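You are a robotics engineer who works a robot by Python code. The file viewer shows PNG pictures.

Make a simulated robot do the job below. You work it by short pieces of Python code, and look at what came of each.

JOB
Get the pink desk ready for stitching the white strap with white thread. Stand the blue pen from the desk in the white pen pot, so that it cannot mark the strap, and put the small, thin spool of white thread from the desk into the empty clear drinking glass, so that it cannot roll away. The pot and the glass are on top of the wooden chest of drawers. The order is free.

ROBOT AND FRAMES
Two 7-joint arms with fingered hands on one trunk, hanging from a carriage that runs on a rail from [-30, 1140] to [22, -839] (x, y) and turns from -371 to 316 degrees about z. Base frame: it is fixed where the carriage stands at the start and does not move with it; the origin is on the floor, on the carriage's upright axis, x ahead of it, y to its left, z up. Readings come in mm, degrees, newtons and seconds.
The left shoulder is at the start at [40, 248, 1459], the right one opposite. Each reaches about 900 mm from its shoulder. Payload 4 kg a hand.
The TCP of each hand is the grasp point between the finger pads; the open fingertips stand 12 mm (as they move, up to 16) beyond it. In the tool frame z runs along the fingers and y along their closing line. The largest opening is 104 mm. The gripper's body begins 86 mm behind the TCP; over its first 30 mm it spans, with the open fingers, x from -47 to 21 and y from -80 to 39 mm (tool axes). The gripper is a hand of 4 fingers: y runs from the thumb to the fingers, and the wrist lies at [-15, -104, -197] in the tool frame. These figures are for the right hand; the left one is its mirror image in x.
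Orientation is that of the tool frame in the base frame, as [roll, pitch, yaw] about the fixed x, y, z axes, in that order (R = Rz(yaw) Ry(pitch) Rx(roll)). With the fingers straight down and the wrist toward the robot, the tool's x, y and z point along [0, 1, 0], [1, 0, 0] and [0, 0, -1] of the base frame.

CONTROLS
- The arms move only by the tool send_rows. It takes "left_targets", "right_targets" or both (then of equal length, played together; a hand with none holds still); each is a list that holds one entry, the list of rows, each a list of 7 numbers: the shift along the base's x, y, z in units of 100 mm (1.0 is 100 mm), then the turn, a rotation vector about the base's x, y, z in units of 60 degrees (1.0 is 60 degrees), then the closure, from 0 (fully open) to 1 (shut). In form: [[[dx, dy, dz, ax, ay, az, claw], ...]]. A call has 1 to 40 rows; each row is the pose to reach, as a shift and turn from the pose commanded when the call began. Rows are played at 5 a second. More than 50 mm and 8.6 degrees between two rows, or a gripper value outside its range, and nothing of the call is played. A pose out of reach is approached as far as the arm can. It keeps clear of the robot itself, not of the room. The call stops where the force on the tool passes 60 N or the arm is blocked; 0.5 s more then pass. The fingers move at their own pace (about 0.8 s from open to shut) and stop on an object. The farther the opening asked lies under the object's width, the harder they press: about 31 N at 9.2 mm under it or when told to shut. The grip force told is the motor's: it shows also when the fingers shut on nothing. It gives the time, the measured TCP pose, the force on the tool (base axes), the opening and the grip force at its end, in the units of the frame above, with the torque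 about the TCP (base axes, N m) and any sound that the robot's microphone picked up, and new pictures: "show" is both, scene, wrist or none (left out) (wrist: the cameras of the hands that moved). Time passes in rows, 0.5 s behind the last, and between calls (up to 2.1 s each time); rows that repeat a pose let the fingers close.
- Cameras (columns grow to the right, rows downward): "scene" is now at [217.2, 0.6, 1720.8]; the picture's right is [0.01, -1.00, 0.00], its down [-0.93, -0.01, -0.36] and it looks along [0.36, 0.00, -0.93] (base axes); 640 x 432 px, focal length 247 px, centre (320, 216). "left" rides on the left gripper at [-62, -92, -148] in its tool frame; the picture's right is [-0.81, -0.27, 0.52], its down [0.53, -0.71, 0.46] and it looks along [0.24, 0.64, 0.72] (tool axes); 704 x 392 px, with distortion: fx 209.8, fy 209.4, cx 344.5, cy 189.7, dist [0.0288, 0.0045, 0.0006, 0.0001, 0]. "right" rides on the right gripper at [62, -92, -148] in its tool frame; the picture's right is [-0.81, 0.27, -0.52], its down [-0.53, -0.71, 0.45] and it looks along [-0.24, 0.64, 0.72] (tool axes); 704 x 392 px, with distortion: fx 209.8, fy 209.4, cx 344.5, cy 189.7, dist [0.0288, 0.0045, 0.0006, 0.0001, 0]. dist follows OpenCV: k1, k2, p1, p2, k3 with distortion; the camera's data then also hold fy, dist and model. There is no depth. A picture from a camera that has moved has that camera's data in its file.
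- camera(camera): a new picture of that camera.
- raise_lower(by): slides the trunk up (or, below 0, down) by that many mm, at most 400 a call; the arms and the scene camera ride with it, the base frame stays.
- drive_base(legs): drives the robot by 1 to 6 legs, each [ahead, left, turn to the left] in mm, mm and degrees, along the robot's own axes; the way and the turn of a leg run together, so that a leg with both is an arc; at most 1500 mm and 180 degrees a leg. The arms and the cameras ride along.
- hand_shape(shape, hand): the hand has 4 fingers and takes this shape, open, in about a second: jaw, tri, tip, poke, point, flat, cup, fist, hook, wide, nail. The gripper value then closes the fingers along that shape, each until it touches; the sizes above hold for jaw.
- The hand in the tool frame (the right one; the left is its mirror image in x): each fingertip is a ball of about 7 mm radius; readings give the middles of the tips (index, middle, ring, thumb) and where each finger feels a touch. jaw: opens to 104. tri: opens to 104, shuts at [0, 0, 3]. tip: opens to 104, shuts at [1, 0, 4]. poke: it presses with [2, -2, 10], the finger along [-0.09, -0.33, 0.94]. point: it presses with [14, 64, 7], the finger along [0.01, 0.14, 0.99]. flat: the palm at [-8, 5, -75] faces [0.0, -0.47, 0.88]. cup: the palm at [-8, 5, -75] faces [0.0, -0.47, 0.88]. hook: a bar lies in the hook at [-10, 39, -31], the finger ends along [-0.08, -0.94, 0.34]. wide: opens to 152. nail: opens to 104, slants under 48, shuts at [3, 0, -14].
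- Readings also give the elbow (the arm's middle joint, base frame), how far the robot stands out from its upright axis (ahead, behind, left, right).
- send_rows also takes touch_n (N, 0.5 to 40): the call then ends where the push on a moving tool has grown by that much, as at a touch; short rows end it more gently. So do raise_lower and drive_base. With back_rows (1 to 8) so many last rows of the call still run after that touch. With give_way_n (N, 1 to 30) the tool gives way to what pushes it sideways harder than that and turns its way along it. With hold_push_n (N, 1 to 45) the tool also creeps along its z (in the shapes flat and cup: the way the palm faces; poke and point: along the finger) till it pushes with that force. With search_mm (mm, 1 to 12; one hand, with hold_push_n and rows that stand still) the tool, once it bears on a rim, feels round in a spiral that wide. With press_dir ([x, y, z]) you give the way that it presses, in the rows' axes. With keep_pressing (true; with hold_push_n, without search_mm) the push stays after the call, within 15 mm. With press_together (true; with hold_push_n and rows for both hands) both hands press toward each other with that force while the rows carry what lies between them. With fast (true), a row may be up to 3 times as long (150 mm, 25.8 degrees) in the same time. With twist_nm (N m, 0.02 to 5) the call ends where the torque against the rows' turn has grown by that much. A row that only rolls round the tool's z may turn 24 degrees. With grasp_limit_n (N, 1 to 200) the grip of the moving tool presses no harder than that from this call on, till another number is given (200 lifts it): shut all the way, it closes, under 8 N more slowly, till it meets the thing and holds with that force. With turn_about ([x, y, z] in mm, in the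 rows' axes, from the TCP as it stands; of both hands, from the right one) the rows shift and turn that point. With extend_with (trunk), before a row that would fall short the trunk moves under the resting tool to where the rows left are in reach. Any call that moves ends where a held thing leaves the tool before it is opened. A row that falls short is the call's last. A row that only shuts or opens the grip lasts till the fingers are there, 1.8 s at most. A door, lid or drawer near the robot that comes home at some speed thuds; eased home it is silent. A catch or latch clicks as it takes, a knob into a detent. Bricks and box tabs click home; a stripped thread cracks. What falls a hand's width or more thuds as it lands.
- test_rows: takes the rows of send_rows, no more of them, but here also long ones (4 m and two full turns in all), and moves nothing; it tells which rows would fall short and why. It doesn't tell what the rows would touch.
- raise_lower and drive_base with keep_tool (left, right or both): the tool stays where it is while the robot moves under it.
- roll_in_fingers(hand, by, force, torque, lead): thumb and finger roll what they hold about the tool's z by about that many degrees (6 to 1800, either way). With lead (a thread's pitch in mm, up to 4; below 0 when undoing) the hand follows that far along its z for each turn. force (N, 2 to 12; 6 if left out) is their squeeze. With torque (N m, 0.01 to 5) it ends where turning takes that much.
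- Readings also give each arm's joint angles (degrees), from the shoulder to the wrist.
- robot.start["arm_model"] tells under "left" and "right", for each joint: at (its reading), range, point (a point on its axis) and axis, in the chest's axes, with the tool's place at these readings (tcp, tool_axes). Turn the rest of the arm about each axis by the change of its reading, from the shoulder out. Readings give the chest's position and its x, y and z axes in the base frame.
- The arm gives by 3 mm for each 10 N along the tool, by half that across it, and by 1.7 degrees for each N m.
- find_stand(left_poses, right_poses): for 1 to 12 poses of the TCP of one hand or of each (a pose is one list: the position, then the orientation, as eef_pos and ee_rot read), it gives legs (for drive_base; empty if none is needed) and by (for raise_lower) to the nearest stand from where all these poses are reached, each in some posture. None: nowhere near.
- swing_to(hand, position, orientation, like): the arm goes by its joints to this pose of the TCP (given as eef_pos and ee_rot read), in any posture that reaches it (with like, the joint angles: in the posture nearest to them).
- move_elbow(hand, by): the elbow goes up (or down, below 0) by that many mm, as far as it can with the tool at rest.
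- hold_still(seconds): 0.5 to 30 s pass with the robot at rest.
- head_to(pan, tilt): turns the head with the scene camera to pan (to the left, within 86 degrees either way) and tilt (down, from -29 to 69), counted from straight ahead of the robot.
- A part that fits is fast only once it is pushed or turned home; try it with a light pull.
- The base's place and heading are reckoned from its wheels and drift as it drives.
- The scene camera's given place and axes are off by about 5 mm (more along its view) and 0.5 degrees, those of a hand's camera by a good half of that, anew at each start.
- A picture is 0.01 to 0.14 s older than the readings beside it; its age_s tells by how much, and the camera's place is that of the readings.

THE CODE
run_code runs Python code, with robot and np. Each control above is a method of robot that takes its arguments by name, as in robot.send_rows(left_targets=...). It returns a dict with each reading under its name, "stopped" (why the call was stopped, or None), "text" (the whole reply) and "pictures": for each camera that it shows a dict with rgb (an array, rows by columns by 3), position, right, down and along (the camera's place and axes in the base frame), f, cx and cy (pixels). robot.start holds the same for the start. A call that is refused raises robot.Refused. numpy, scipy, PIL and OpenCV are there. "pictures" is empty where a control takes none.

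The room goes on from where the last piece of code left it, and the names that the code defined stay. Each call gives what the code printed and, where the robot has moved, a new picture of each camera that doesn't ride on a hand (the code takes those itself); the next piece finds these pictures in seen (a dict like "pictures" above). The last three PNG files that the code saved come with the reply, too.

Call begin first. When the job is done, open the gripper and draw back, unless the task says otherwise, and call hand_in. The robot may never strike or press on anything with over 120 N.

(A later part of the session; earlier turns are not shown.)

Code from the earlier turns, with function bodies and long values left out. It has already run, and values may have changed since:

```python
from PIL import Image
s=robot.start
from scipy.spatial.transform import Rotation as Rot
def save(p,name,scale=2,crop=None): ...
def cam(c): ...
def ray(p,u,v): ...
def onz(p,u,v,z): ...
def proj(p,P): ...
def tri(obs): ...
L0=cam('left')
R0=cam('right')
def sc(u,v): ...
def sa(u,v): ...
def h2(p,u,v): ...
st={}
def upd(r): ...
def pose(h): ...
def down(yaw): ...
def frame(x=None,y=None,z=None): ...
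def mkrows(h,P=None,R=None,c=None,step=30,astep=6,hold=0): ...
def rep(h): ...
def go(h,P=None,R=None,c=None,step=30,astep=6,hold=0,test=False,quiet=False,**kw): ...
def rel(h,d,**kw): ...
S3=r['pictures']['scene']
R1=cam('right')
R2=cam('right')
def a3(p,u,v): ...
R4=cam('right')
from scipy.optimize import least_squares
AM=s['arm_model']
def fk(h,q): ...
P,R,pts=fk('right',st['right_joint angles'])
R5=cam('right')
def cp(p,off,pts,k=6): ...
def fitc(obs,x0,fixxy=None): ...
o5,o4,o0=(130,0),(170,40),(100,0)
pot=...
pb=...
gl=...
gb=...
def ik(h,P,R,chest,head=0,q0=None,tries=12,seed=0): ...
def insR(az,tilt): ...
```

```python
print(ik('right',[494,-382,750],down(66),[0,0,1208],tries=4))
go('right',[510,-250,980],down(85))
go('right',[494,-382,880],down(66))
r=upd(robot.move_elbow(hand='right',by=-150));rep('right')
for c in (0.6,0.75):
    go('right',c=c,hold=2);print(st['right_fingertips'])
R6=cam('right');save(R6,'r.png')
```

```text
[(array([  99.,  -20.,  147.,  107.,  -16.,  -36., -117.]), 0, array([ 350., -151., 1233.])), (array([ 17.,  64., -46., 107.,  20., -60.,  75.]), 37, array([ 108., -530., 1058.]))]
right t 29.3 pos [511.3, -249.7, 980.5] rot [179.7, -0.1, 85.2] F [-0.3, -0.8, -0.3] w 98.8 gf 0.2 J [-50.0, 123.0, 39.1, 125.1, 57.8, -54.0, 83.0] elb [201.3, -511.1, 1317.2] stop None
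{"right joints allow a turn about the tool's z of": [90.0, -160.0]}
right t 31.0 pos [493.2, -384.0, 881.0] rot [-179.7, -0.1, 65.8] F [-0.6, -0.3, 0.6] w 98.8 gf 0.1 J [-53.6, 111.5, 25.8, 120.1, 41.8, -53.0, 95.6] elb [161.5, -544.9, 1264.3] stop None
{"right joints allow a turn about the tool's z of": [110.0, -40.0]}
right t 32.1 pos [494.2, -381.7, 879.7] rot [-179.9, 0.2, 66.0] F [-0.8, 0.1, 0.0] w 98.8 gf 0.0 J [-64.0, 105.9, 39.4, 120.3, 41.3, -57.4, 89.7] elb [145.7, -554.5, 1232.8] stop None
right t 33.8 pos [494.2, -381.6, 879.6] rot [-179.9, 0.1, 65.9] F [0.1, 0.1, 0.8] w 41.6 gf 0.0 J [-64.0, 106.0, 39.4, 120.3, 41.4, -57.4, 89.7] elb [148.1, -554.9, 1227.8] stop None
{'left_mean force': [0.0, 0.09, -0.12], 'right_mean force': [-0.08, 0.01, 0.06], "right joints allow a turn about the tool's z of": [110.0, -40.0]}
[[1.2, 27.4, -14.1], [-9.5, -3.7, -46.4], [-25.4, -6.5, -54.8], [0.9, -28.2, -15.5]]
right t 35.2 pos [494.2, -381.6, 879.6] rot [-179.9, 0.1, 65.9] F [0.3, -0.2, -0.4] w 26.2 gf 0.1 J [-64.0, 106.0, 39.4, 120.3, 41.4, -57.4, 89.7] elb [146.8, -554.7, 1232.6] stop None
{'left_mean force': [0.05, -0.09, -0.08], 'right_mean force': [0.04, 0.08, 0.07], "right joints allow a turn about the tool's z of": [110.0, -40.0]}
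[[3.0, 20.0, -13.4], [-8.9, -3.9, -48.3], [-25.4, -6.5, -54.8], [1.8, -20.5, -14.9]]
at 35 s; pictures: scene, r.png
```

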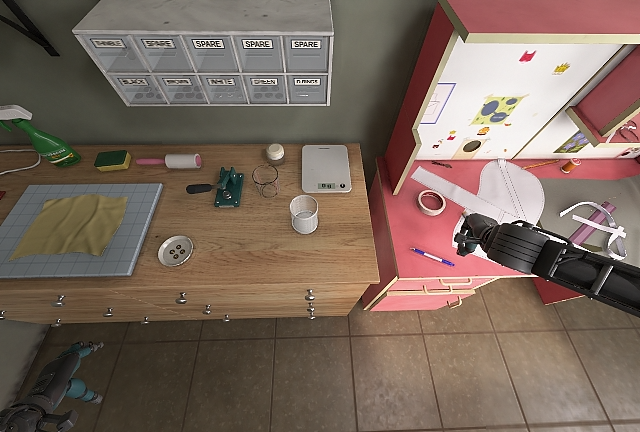

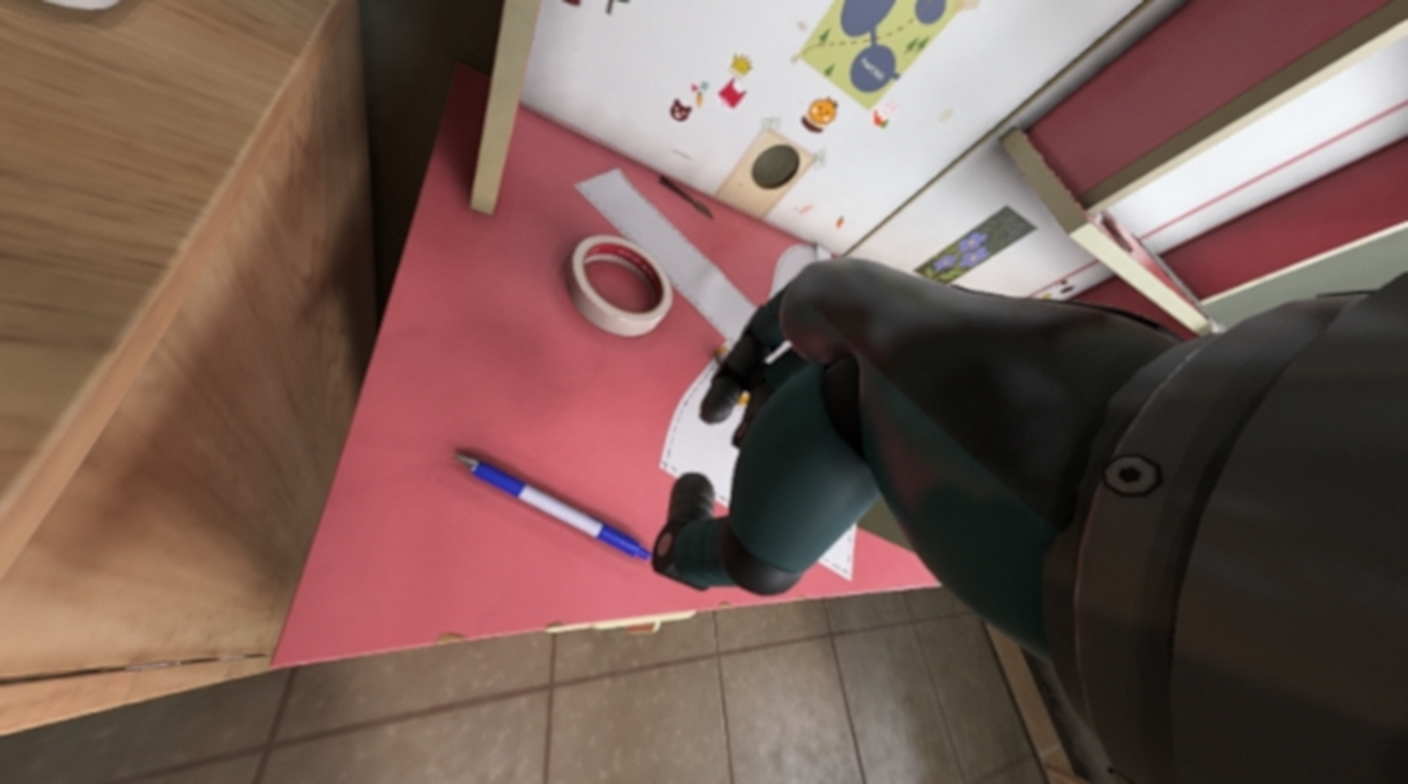

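```python
def pathchk(h,q1):
    q0=np.array(st[h+'_joint angles']);c=np.array(st['chest position']);Rb=Rot.from_matrix(np.array(st['chest axes']).T)
    for a in np.linspace(0,1,7):
        p,r_,pts=fk(h,q0+(np.array(q1)-q0)*a)
        print(np.round(Rb.apply(p)+c),np.round((Rb*r_).as_euler('xyz',degrees=True)),'wr',np.round(Rb.apply(pts[5])+c),'el',np.round(Rb.apply(pts[3])+c))
sol=ik('right',[480,-390,920],down(66),st['chest position'],q0=[17,64,-46,107,20,-60,75],tries=1);print(sol)
pathchk('right',sol[0][0])
```

```text
[(array([ 42.,  83., -55., 125.,  42., -69.,  74.]), 19, array([  96., -567., 1169.]))]
[ 494. -382.  880.] [-180.    0.   66.] wr [ 393. -354. 1078.] el [ 147. -554. 1232.]
[ 485. -431.  900.] [178.   3.  62.] wr [ 384. -384. 1095.] el [ 117. -562. 1241.]
[ 473. -460.  911.] [177.   3.  59.] wr [ 374. -404. 1104.] el [  91. -568. 1236.]
[ 465. -467.  914.] [178.   3.  58.] wr [ 367. -412. 1108.] el [  74. -572. 1221.]
[ 464. -455.  914.] [179.   2.  58.] wr [ 366. -406. 1109.] el [  69. -572. 1201.]
[ 470. -427.  915.] [179.   0.  61.] wr [ 370. -388. 1111.] el [  77. -571. 1182.]
[ 481. -391.  922.] [179.   0.  66.] wr [ 378. -361. 1119.] el [  96. -567. 1170.]
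at 35 s; pictures: none, as the robot has not moved
```

```python
r=upd(robot.swing_to(hand='right',position=[480,-390,920],orientation=[180,0,66],like=[42,83,-55,125,42,-69,74]));rep('right')
tip=np.array([529.9,-301.3,751]);end=np.array([473.6,-427.4,751]);ax=(tip-end)/np.linalg.norm(tip-end)
print(ax,np.degrees(np.arctan2(ax[1],ax[0])))
G=tip-ax*87
go('right',[G[0]-2.4*ax[0],G[1]-2.4*ax[1],790],down(66),step=20,hold=1)
R7=cam('right')
from PIL import ImageDraw
def mark(p,Ps,name,k=4,crop=(200,130,450,330)):
    im=Image.fromarray(p['rgb']).crop(crop);im=im.resize((im.width*k,im.height*k),Image.LANCZOS);d=ImageDraw.Draw(im)
    for P in Ps:
        u,v=(proj(p,P)+.5-np.array(crop[:2]))*k
        d.ellipse([u-3,v-3,u+3,v+3],outline=(0,255,0),width=2)
    im.save(name)
def tips(h):
    P,R=pose(h);return [P+R.apply(t) for t in st[h+'_fingertips']]
mark(R7,[tip,end,G]+[tips('right')[i] for i in(0,3)],'r.png',5)
```

```text
right t 39.9 pos [478.8, -390.4, 920.3] rot [-180.0, -0.3, 66.1] F [0.1, 0.9, -0.2] w 26.3 gf 0.0 J [-67.6, 96.2, 53.8, 125.7, 46.7, -65.2, 78.1] elb [101.3, -568.9, 1197.0] stop None
[0.41 0.91 0.  ] 65.9406209678784
right t 41.9 pos [495.0, -381.8, 790.0] rot [-180.0, 0.1, 66.1] F [0.2, 0.3, -0.3] w 26.3 gf 0.0 J [-66.1, 120.4, 24.9, 113.5, 31.0, -46.8, 111.3] elb [214.7, -521.2, 1238.8] stop None
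{"right joints allow a turn about the tool's z of": [50.0, -110.0]}
at 42 s; pictures: scene, r.png
```

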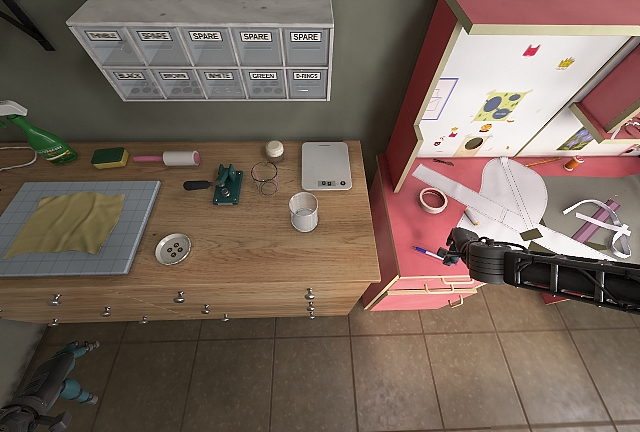

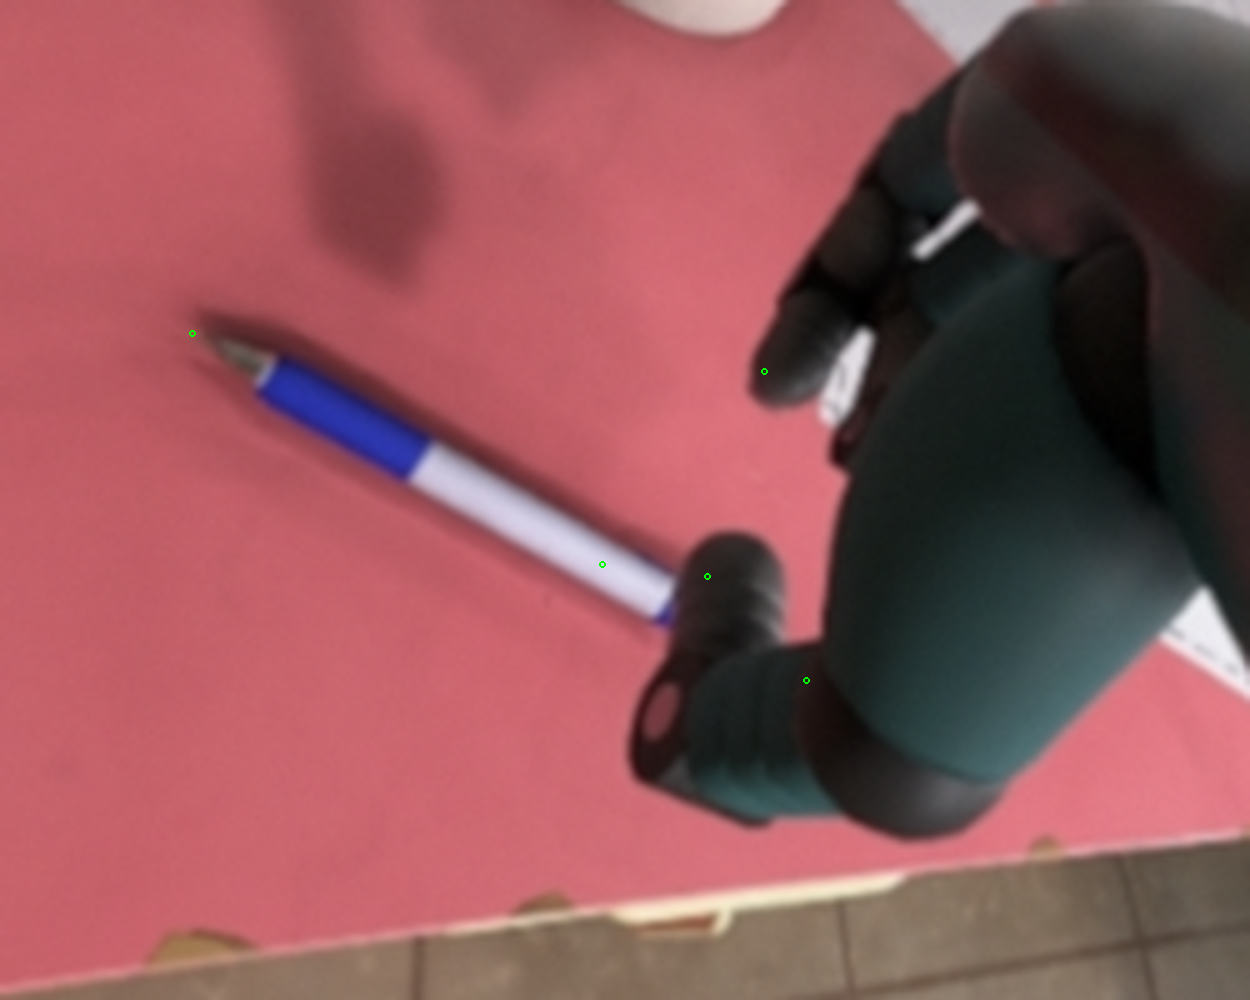

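```python
P,R=pose('right')
go('right',P+[0,0,-55],step=8,test=True)
print(st['chest position'],st['trunk travel left (down, up)'])
```

```text
right hand would fall short: row 7 (row 7: joint 1, 2 at its end (1 is at the shoulder); short by 7.0 mm and 0.0 degrees; another posture of the arm reaches the last pose; with extend_with the robot looks for a place from which the rows are in reach)
right fingertips at the last pose, as now bent (base frame): [[514.0, -388.0, 748.0], [487.0, -389.0, 783.0], [478.0, -402.0, 790.0], [476.0, -372.0, 750.0]]
[-0.1, 0.6, 1193.2] [-313.0, 450.0]
at 42 s; pictures: scene
```

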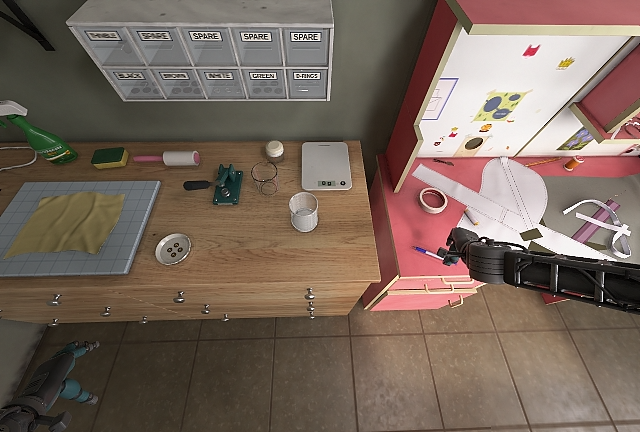

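```python
go('right',[490,-385,900],down(66))
def ikq(h,P,R,q0,fix,val):
    rg=np.array(AM[h]['range']);c=np.array(st['chest position']);Rb=Rot.from_matrix(np.array(st['chest axes']).T)
    Pl=Rb.inv().apply(np.array(P,float)-c);Rl=Rb.inv()*R
    def f(q):
        p,r_,_=fk(h,q);return np.r_[p-Pl,np.degrees((r_*Rl.inv()).as_rotvec())*3,(q[fix]-val)*.5]
    r=least_squares(f,np.clip(q0,rg[:,0]+1,rg[:,1]-1),bounds=(rg[:,0],rg[:,1]));return r.x,r.cost
q,c=ikq('right',[470,-390,880],down(66),[17,64,-46,107,20,-60,75],1,58);print(q,c)
pathchk('right',q)
```

```text
right t 43.1 pos [489.9, -385.2, 899.2] rot [-180.0, 0.0, 66.1] F [0.4, 0.4, 0.2] w 26.3 gf 0.0 J [-38.2, 115.8, 13.2, 123.1, 47.3, -50.7, 95.9] elb [154.3, -537.9, 1289.2] stop None
{"right joints allow a turn about the tool's z of": [120.0, -40.0]}
[ -3.38  58.    -3.65 125.28  29.08 -80.88  55.09] 3.73013129286768e-26
[ 489. -385.  899.] [-180.    0.   66.] wr [ 388. -357. 1096.] el [ 155. -537. 1290.]
[ 483. -421.  906.] [178.   1.  64.] wr [ 378. -381. 1100.] el [ 117. -558. 1257.]
[ 475. -443.  906.] [177.   2.  62.] wr [ 369. -397. 1097.] el [  86. -570. 1216.]
[ 467. -450.  900.] [177.   2.  61.] wr [ 363. -402. 1091.] el [  63. -572. 1168.]
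[ 463. -443.  891.] [178.   2.  62.] wr [ 360. -398. 1084.] el [  51. -565. 1117.]
[ 464. -423.  883.] [179.   1.  63.] wr [ 362. -384. 1079.] el [  50. -548. 1065.]
[ 470. -390.  880.] [180.   0.  66.] wr [ 369. -361. 1077.] el [  60. -522. 1017.]
at 43 s; pictures: scene
```

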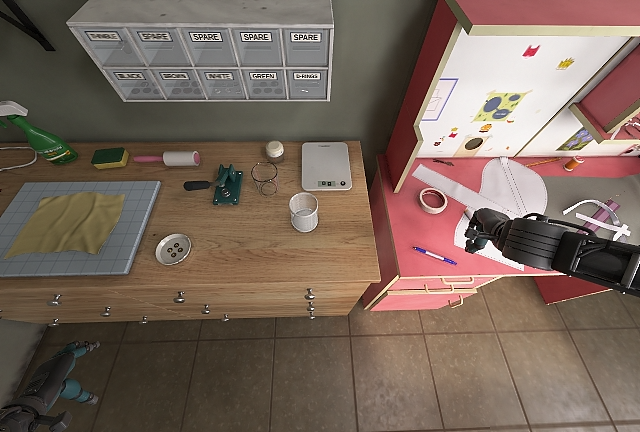

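```python
r=upd(robot.swing_to(hand='right',position=[470,-390,880],orientation=[180,0,66],like=[float(x) for x in q]));rep('right');print(st['chest position'])
go('right',[495,-382,735],down(66),step=15,test=True)
```

```text
right t 45.8 pos [469.3, -389.2, 880.0] rot [180.0, -0.1, 65.8] F [0.7, 0.5, 0.2] w 26.3 gf 0.1 J [-3.4, 57.0, -3.2, 125.4, 28.6, -81.5, 54.4] elb [63.2, -519.1, 1012.2] stop None
[0.5, -1.6, 1191.5]
every row is in reach
right fingertips at the last pose, as now bent (base frame): [[515.0, -388.0, 748.0], [488.0, -389.0, 782.0], [479.0, -403.0, 790.0], [477.0, -372.0, 750.0]]
at 46 s; pictures: scene
```

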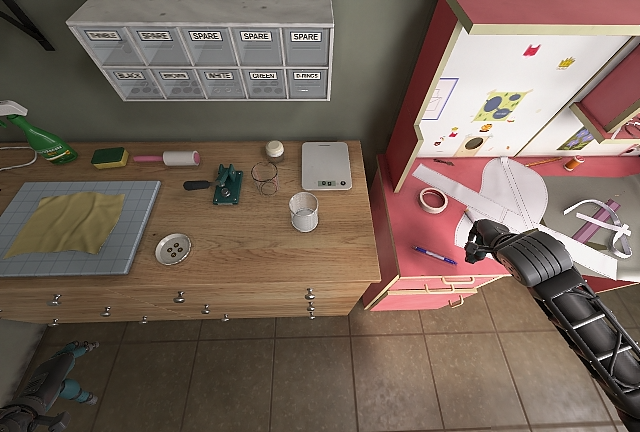

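```python
Gx=G+ax*0.0
go('right',[Gx[0],Gx[1],800],down(66),step=20)
go('right',[Gx[0],Gx[1],758],down(66),c=0.77,step=10,hold=2)
print(tips('right'))
R8=cam('right');mark(R8,[tip,end,G]+[tips('right')[i] for i in(0,3)],'r.png',5)
```

```text
right t 47.2 pos [494.4, -381.4, 800.2] rot [-179.9, 0.1, 66.5] F [0.4, 0.4, 0.1] w 26.3 gf 0.1 J [0.1, 50.1, -13.1, 114.7, 19.7, -73.2, 53.4] elb [68.6, -494.0, 978.3] stop None
{"right joints allow a turn about the tool's z of": [60.0, -220.0]}
right t 48.7 pos [496.0, -380.8, 757.4] rot [-179.9, 0.1, 65.9] F [-0.2, -0.5, 0.8] w 24.3 gf 0.2 J [-1.0, 47.3, -15.5, 110.1, 15.4, -68.5, 54.3] elb [68.7, -478.8, 965.2] stop None
{'left_mean force': [-0.07, 0.19, -0.12], 'right_mean force': [0.22, 0.0, 0.27], "right joints allow a turn about the tool's z of": [190.0, -220.0]}
[array([ 514.85, -385.48,  770.66]), array([ 488.91, -387.29,  804.42]), array([ 479.82, -401.28,  812.26]), array([ 478.93, -371.27,  772.83])]
at 49 s; pictures: scene, r.png
```

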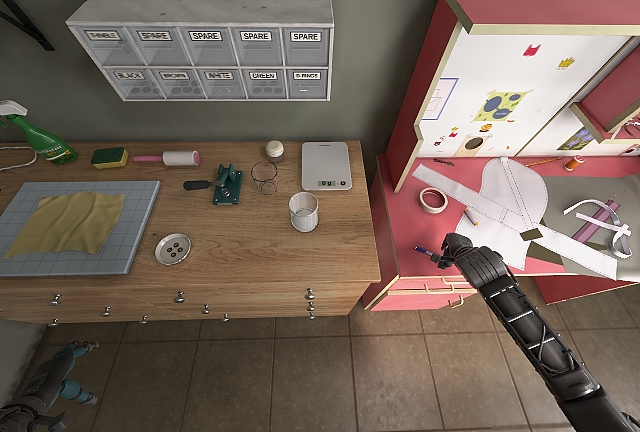

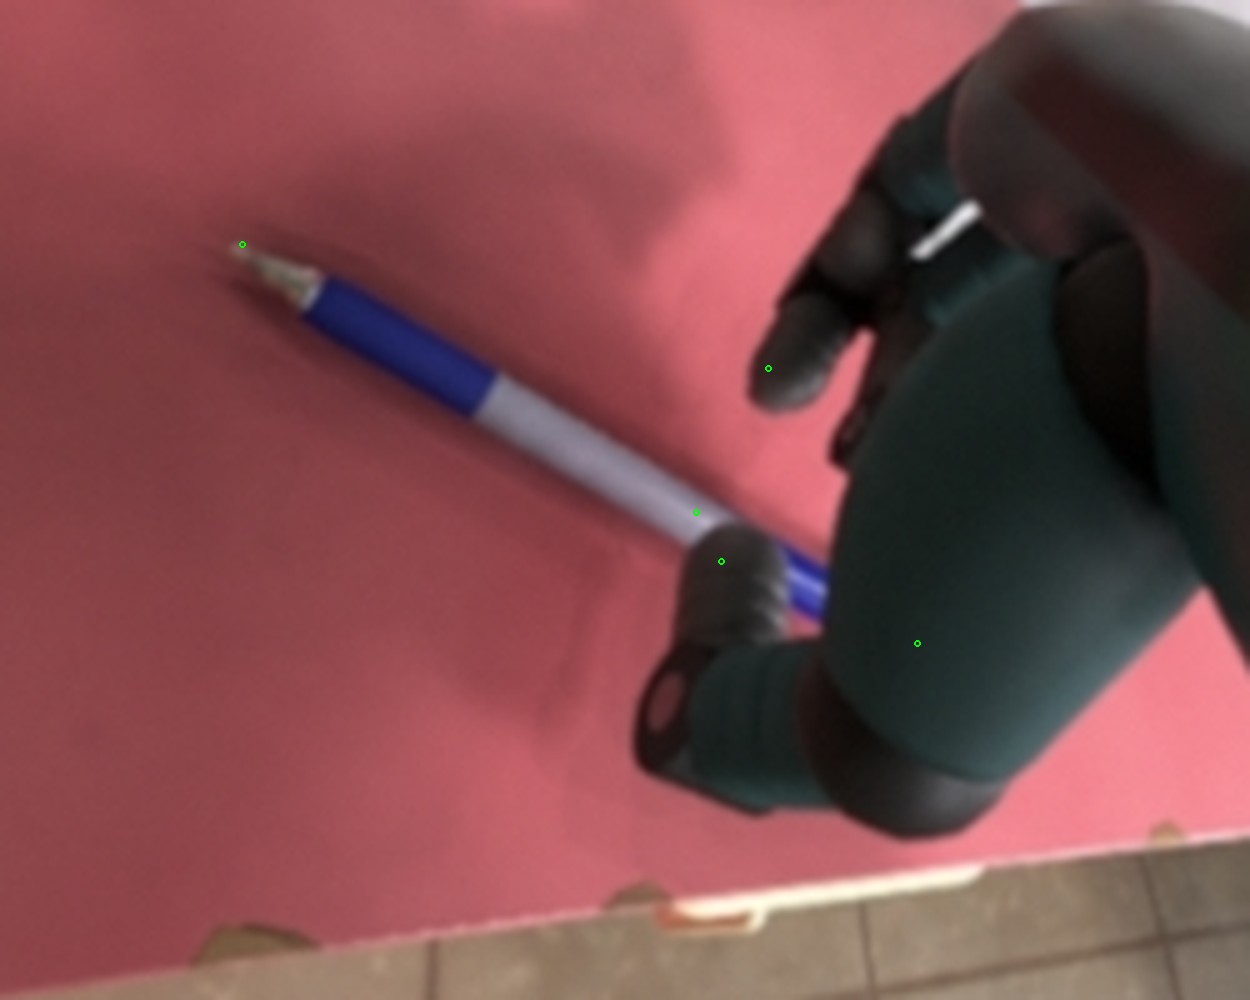

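```python
print(G)
go('right',[494.0,-382,750],down(66),step=8)
r=rel('right',[0,0,-22],step=2,touch_n=2.5)
print(r['text'])
R9=cam('right');mark(R9,[tip,end,G]+[tips('right')[i] for i in(0,3)],'r.png',5)
```

```text
[ 494.43 -380.74  751.  ]
right t 49.3 pos [491.9, -382.3, 749.8] rot [-179.9, 0.1, 65.9] F [0.0, 0.5, -0.4] w 24.3 gf 0.0 J [-1.8, 47.1, -15.6, 109.6, 14.7, -67.4, 54.5] elb [63.9, -481.8, 965.4] stop None
{"right joints allow a turn about the tool's z of": [190.0, -210.0]}
right t 52.0 pos [492.7, -381.9, 734.3] rot [-179.9, 0.1, 65.9] F [-0.3, -0.1, 0.9] w 24.3 gf 0.1 J [-1.8, 45.8, -16.5, 107.3, 13.3, -65.4, 54.6] elb [61.3, -476.9, 958.5] stop stopped in row 11 (right hand): the force on the tool changed by as much as was asked; the commanded pose now lies on the row's line, as far along as the tool got
{'right_touch': [[5.9, 15.1, -6.9], None, None, None], "right joints allow a turn about the tool's z of": [190.0, -210.0], 'stopped in row 11 (right hand)': "the force on the tool changed by as much as was asked; the commanded pose now lies on the row's line, as far along as the tool got"}
t: 52.0
left_eef_pos: [199.9, 520.5, 770.7]
left_ee_rot: [-179.9, 0.1, 114.9]
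left_contact_force: [-0.1, -0.3, -1.2]
left_ft_torque: [0.01, 0.02, 0.0]
left_grip_width: 103.5
left_grip_force: 0.0
left_shape: jaw
left_fingertips: [[-5.9, 58.0, 3.5], [10.7, 58.9, 4.1], [28.3, 60.1, -0.5], [-0.1, -58.9, 2.6]]
left_joint angles: [29.8, 116.9, -101.1, 131.4, -29.8, -32.1, 135.0]
left_elbow: [-26.0, 550.4, 1292.4]
right_eef_pos: [492.7, -381.9, 734.3]
right_ee_rot: [-179.9, 0.1, 65.9]
right_contact_force: [-0.3, -0.1, 0.9]
right_ft_torque: [0.0, -0.01, -0.01]
right_grip_width: 24.3
right_grip_force: 0.1
right_shape: nail
right_fingertips: [[2.0, 18.4, -13.2], [-8.9, -3.9, -47.0], [-25.4, -6.5, -54.8], [1.7, -19.5, -15.4]]
right_touch: [[5.9, 15.1, -6.9], -, -, -]
right_joint angles: [-1.8, 45.8, -16.5, 107.3, 13.3, -65.4, 54.6]
right_elbow: [61.3, -476.9, 958.5]
right joints allow a turn about the tool's z of: [190.0, -210.0]
trunk travel left (down, up): [-314.0, 449.0]
robot x, y, heading: [-1.1, -1.3, 0.1]
stands out: [553.0, 94.0, 615.0, 556.0]
chest position: [0.5, -1.7, 1191.4]
chest axes: [[1.0, 0.0, 0.0], [0.0, 1.0, 0.0], [0.0, 0.0, 1.0]]
head pan, tilt: [-0.1, 59.9]
stopped in row 11 (right hand): the force on the tool changed by as much as was asked; the commanded pose now lies on the row's line, as far along as the tool got
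at 52 s; pictures: scene, r.png
```

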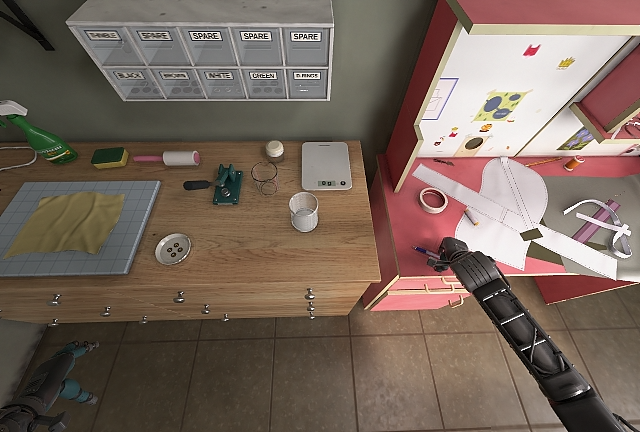

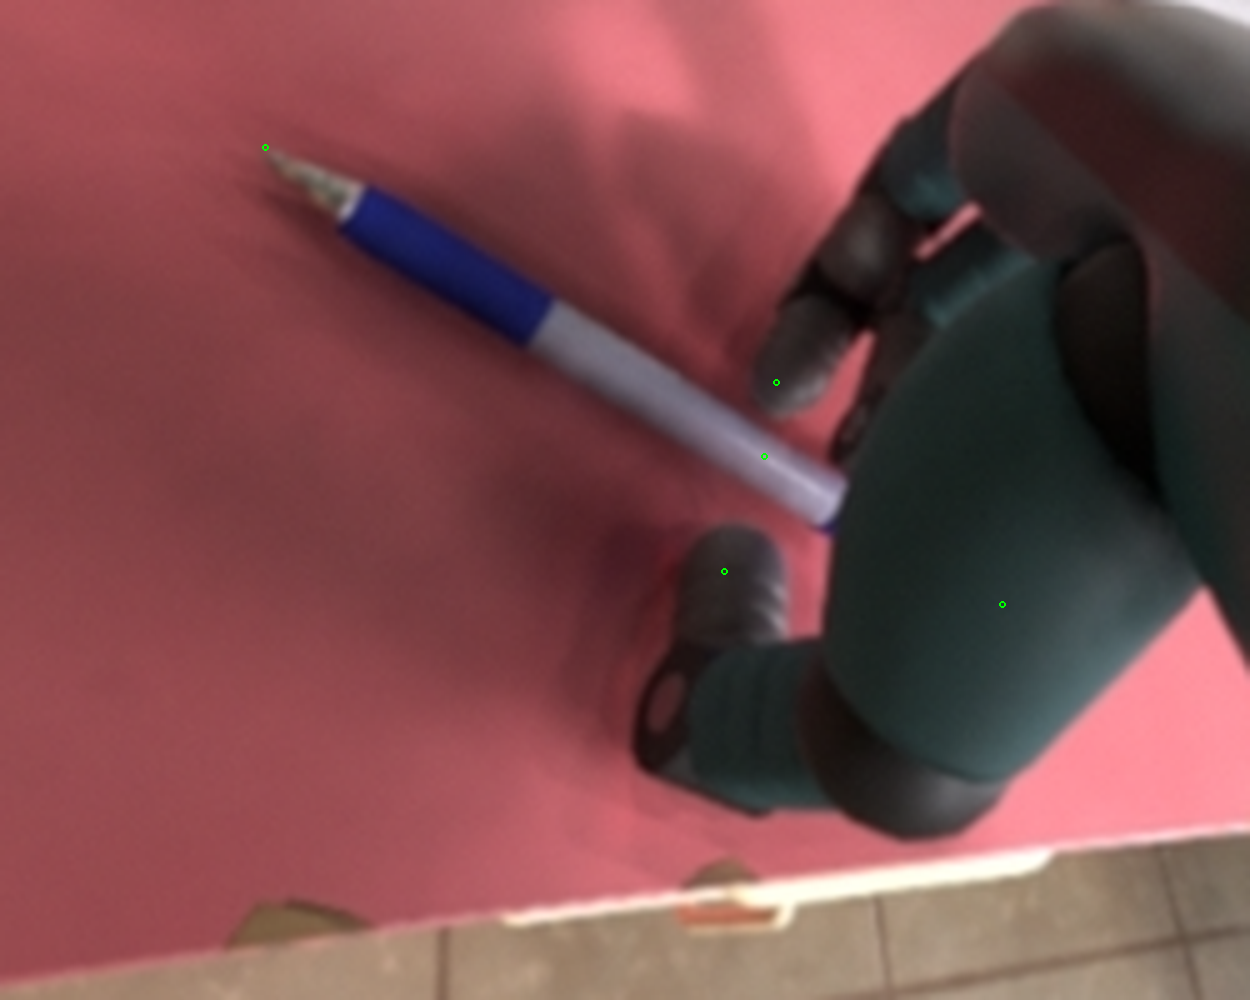

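```python
r=go('right',c=1.0,hold=5,grasp_limit_n=6,hold_push_n=3)
print(st['right_fingertips'])
R10=cam('right');mark(R10,[tip,end,G]+[tips('right')[i] for i in(0,3)],'r.png',5)
```

```text
right t 54.6 pos [493.1, -382.8, 732.4] rot [180.0, 0.1, 65.9] F [1.3, -0.4, 2.4] w 4.8 gf 6.1 J [-1.9, 45.8, -16.4, 107.3, 13.2, -65.3, 54.6] elb [61.3, -476.9, 958.5] stop None
{'left_mean force': [-0.12, 0.1, -0.08], 'right_mean force': [0.76, -0.2, 2.88], 'right_touch': [[4.3, 2.9, -11.3], None, None, [2.8, -7.7, -12.6]], "right joints allow a turn about the tool's z of": [190.0, -210.0]}
[[4.2, 6.7, -14.0], [-9.4, -2.5, -58.1], [-25.4, -4.3, -65.4], [2.8, -11.7, -16.1]]
at 55 s; pictures: scene, r.png
```

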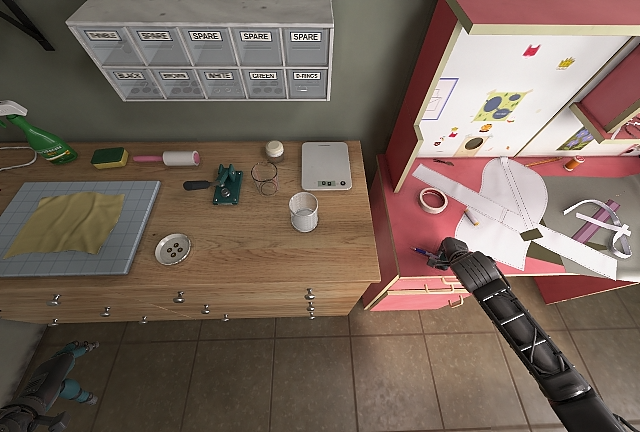

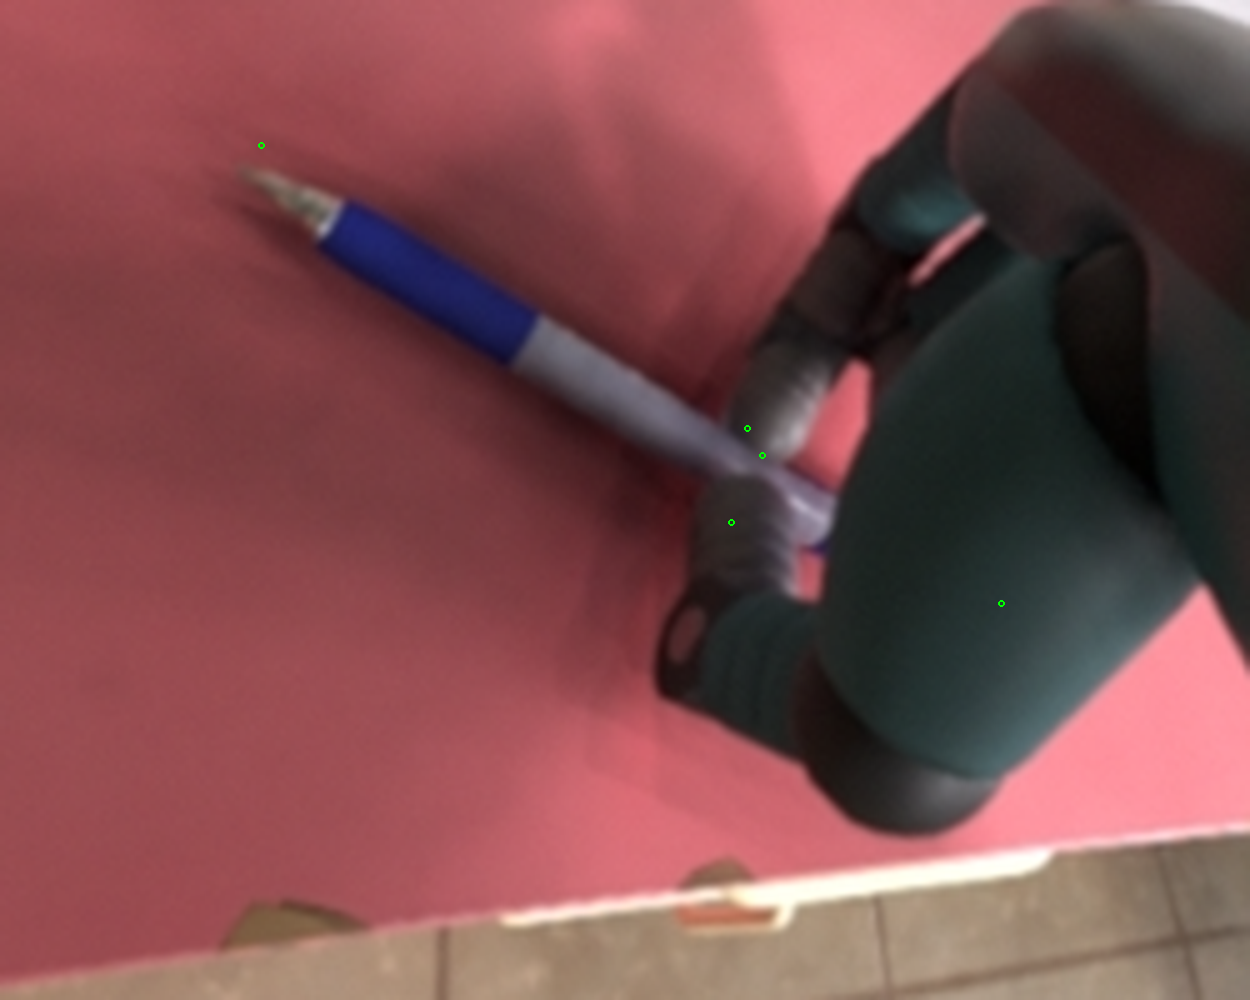

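```python
r=rel('right',[0,0,22],step=5,hold=1)
print(st['right_fingertips'])
R11=cam('right');mark(R11,[tip,end,G]+[tips('right')[i] for i in(0,3)],'r.png',5)
```

```text
right t 56.0 pos [492.6, -381.2, 753.0] rot [-179.9, 0.1, 65.9] F [0.6, -1.3, 0.1] w 4.0 gf 5.7 J [-1.7, 46.9, -15.2, 109.9, 14.9, -67.9, 54.2] elb [60.9, -481.0, 965.7] stop None
{'right_touch': [[3.2, 2.6, -12.3], None, None, [3.1, -6.2, -11.9]], "right joints allow a turn about the tool's z of": [190.0, -220.0]}
[[4.2, 6.7, -14.0], [-9.4, -2.5, -58.1], [-25.4, -4.3, -65.4], [3.6, -11.9, -15.4]]
at 56 s; pictures: scene, r.png
```

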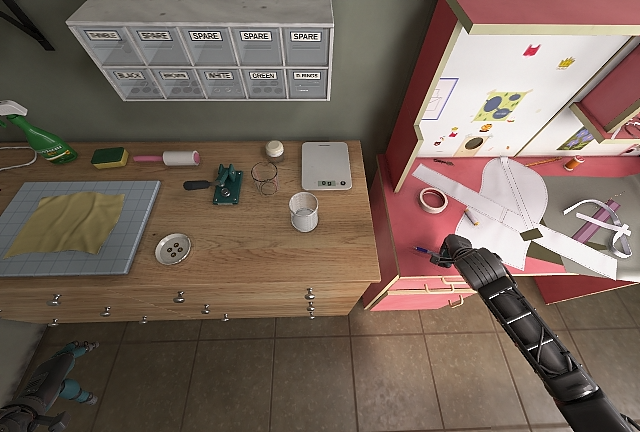

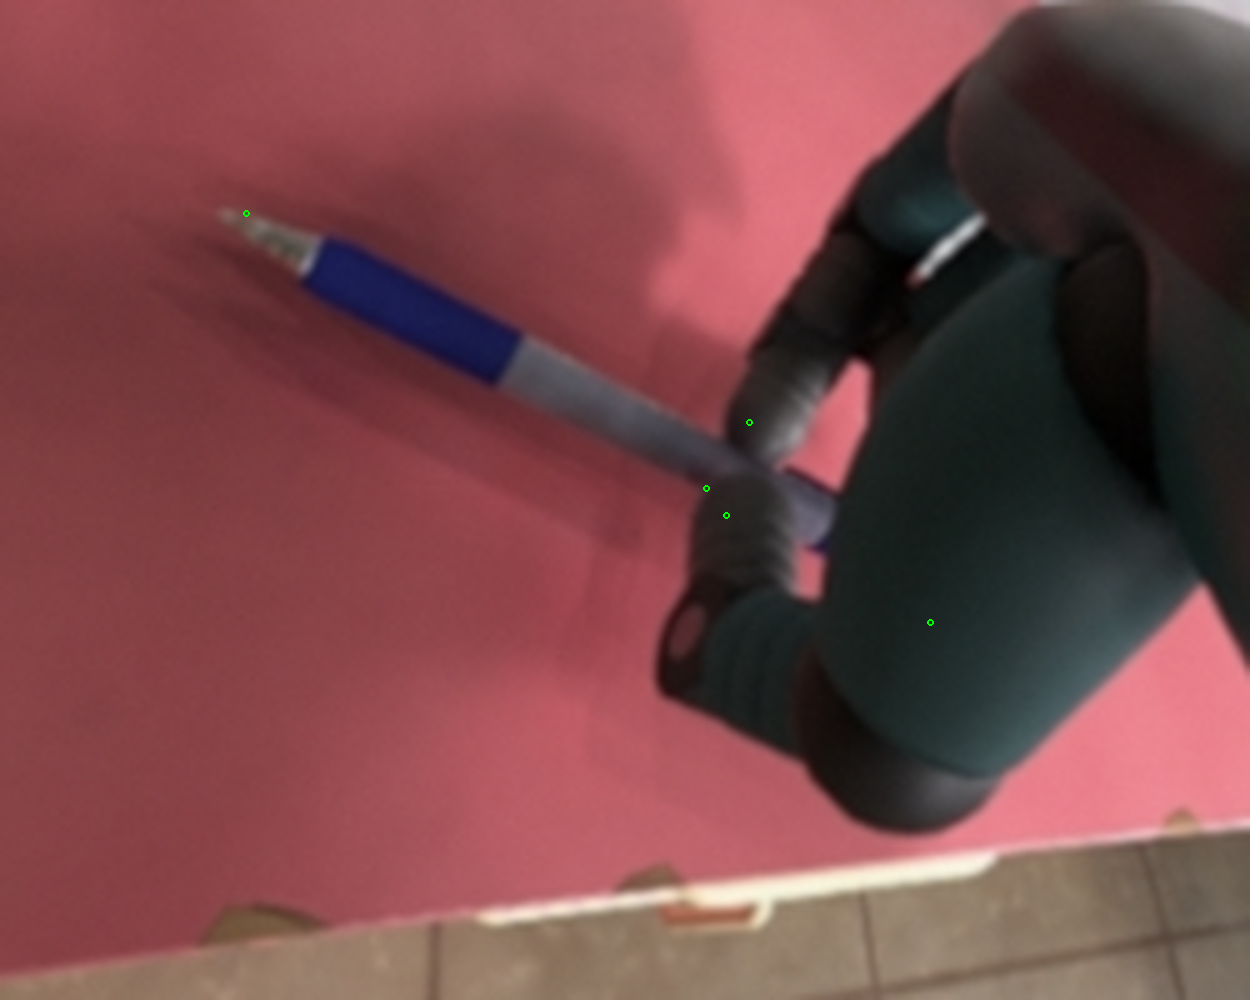

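```python
r=rel('right',[0,0,35],step=7,hold=1)
print(st['right_fingertips'])
R12=cam('right');mark(R12,[tips('right')[i] for i in(0,3)],'r.png',5)
save(r['pictures'].get('scene',cam('scene')),'s.png',8,(380,200,520,300))
```

```text
right t 57.5 pos [493.2, -382.6, 787.6] rot [-179.9, 0.1, 65.9] F [0.2, -0.6, 0.0] w 3.7 gf 6.0 J [-1.1, 48.8, -13.0, 113.9, 17.9, -72.3, 53.5] elb [65.9, -485.6, 973.5] stop None
{'right_touch': [[2.8, 1.9, -12.3], None, None, [3.6, -6.2, -11.7]], "right joints allow a turn about the tool's z of": [200.0, -220.0]}
[[4.2, 6.7, -14.0], [-9.4, -2.5, -58.1], [-25.4, -4.3, -65.4], [3.6, -11.9, -15.4]]
at 58 s; pictures: scene, r.png, s.png
```

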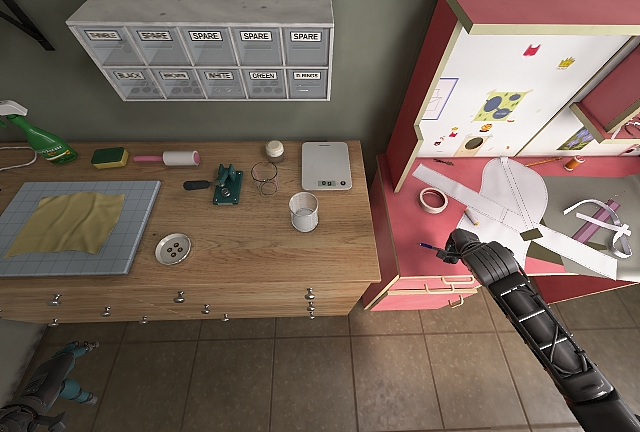

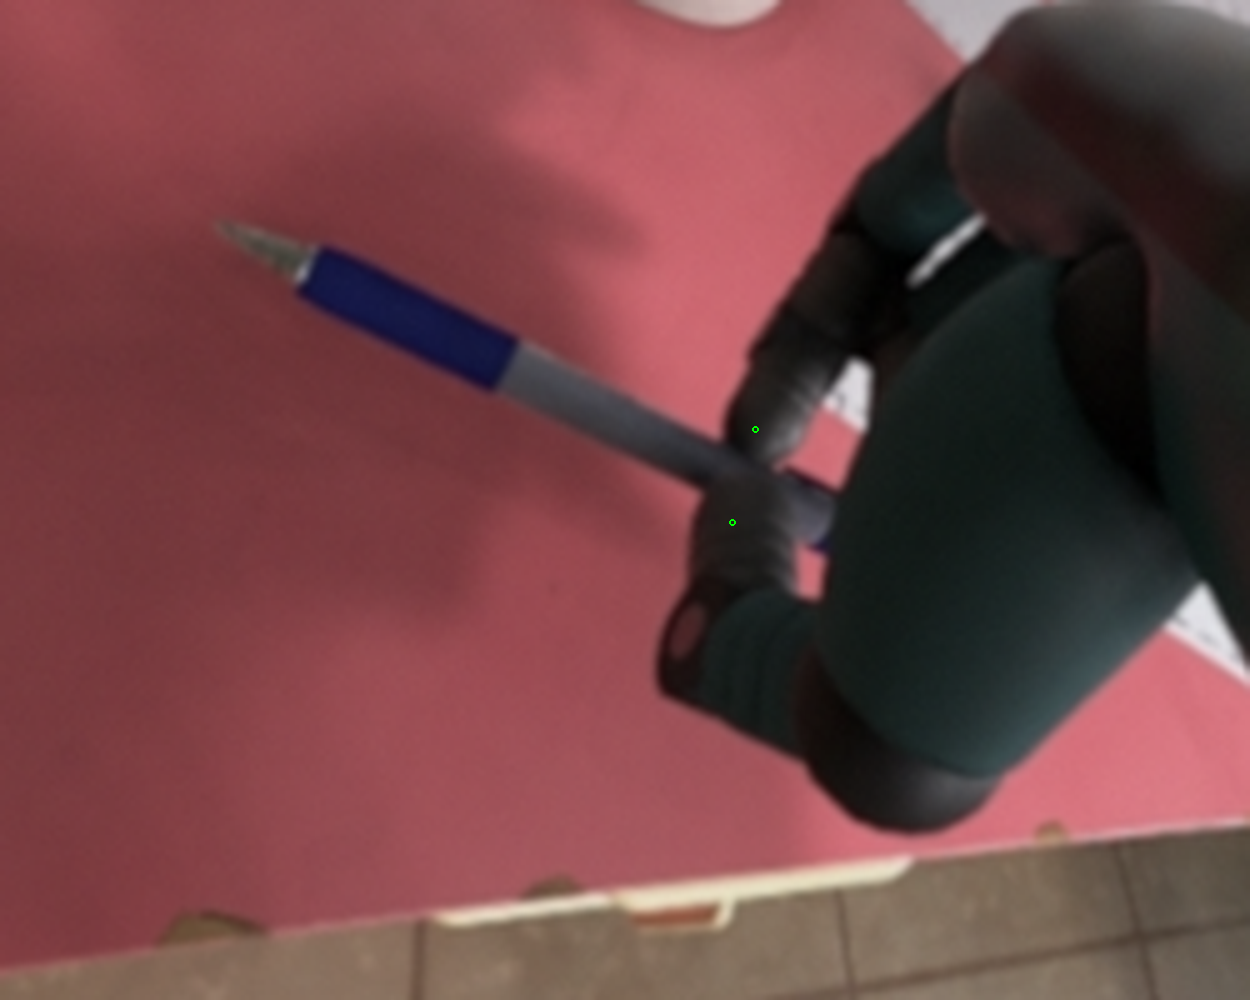

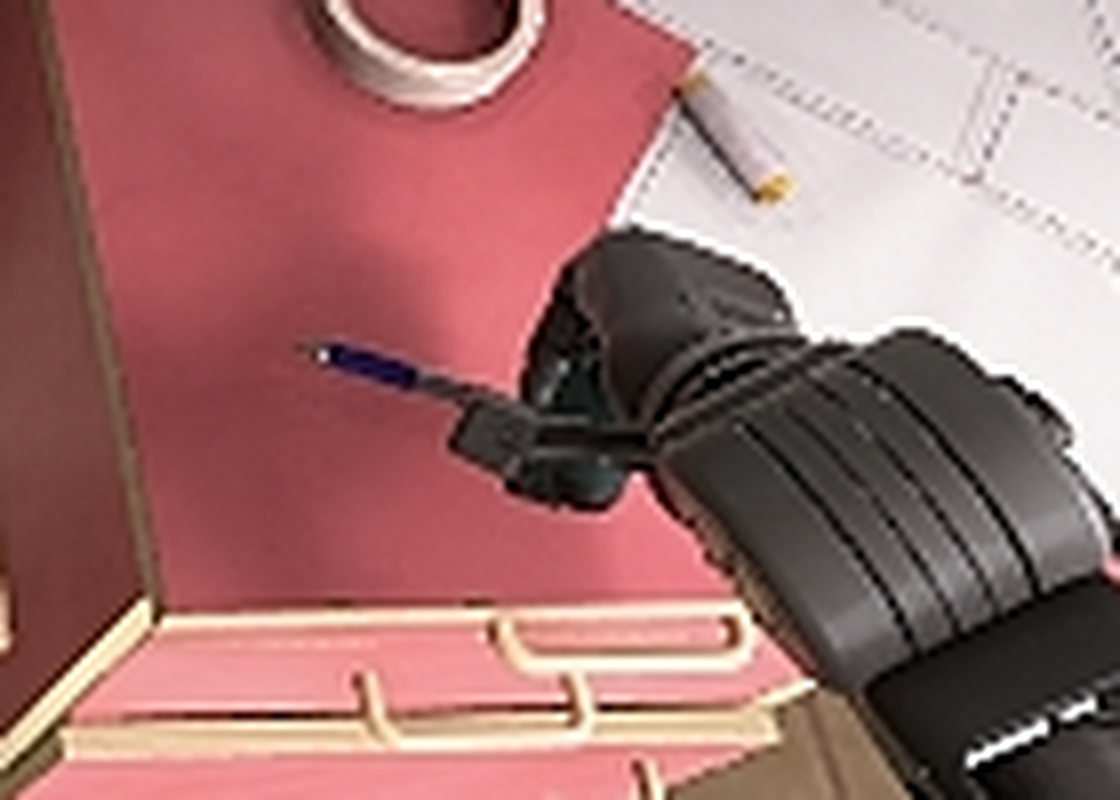

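```python
def tooltip(p,u,v,L,pinch=np.array([3.5,-2.5,-12.])):
    P,R=pose('right');o,d=ray(p,u,v);o=R.inv().apply(o-P);d=R.inv().apply(d)
    b=d@(o-pinch);c=(o-pinch)@(o-pinch)-L*L;D=np.sqrt(max(0,b*b-c))
    return o+d*(-b-D),o+d*(-b+D), o+d*(pinch[1]-o[1])/d[1]
print(tooltip(R12,218/5+200-.5,226/5+130-.5,85))
go('right',[520,-360,900],down(66),test=True)
Ri=insR(5,30);print(Ri.as_euler('xyz',degrees=True))
go('right',[590,-300,990],Ri,test=True)
```

```text
(array([ 87.8 , -15.92, -20.2 ]), array([ 87.8 , -15.92, -20.2 ]), array([92.1 , -2.5 ,  2.08]))
every row is in reach
right fingertips at the last pose, as now bent (base frame): [[528.0, -359.0, 915.0], [513.0, -366.0, 959.0], [505.0, -380.0, 966.0], [510.0, -352.0, 916.0]]
[-180.   60. -175.]
every row is in reach
right fingertips at the last pose, as now bent (base frame): [[575.0, -294.0, 994.0], [545.0, -307.0, 1028.0], [547.0, -308.0, 1045.0], [576.0, -313.0, 996.0]]
at 58 s; pictures: scene
```

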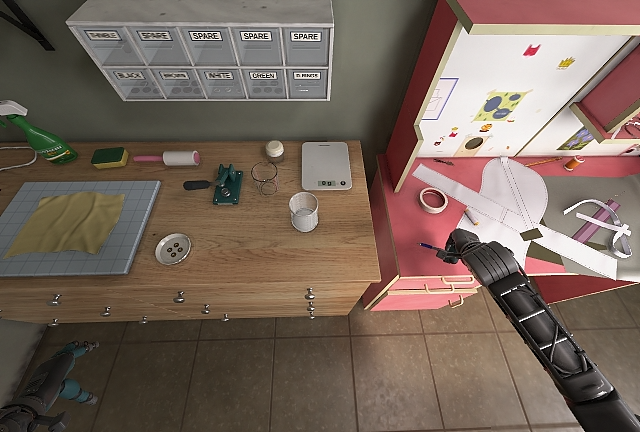

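```python
go('right',[520,-360,880],down(66),step=15)
r=go('right',[590,-300,990],Ri,step=15,astep=5)
R13=cam('right');save(R13,'r.png',2)
```

```text
right t 59.3 pos [518.9, -359.3, 880.2] rot [179.5, 0.0, 65.9] F [-0.9, -0.5, 0.4] w 3.5 gf 6.2 J [11.8, 48.3, -14.1, 117.9, 23.1, -85.9, 51.5] elb [115.3, -488.0, 979.3] stop None
{'right_touch': [[3.3, 1.6, -10.9], None, None, [2.2, -5.2, -12.2]], "right joints allow a turn about the tool's z of": [40.0, -220.0]}
right t 64.9 pos [591.4, -299.8, 991.6] rot [179.9, 59.7, -175.2] F [0.1, 0.9, 0.3] w 3.4 gf 5.8 J [31.6, 75.1, -38.3, 109.3, 112.6, -28.4, -111.0] elb [117.0, -555.7, 1118.1] stop None
{'right_touch': [[3.3, 2.7, -10.1], None, None, [3.6, -5.5, -10.0]], "right joints allow a turn about the tool's z of": [170.0, -200.0]}
at 65 s; pictures: scene, r.png
```

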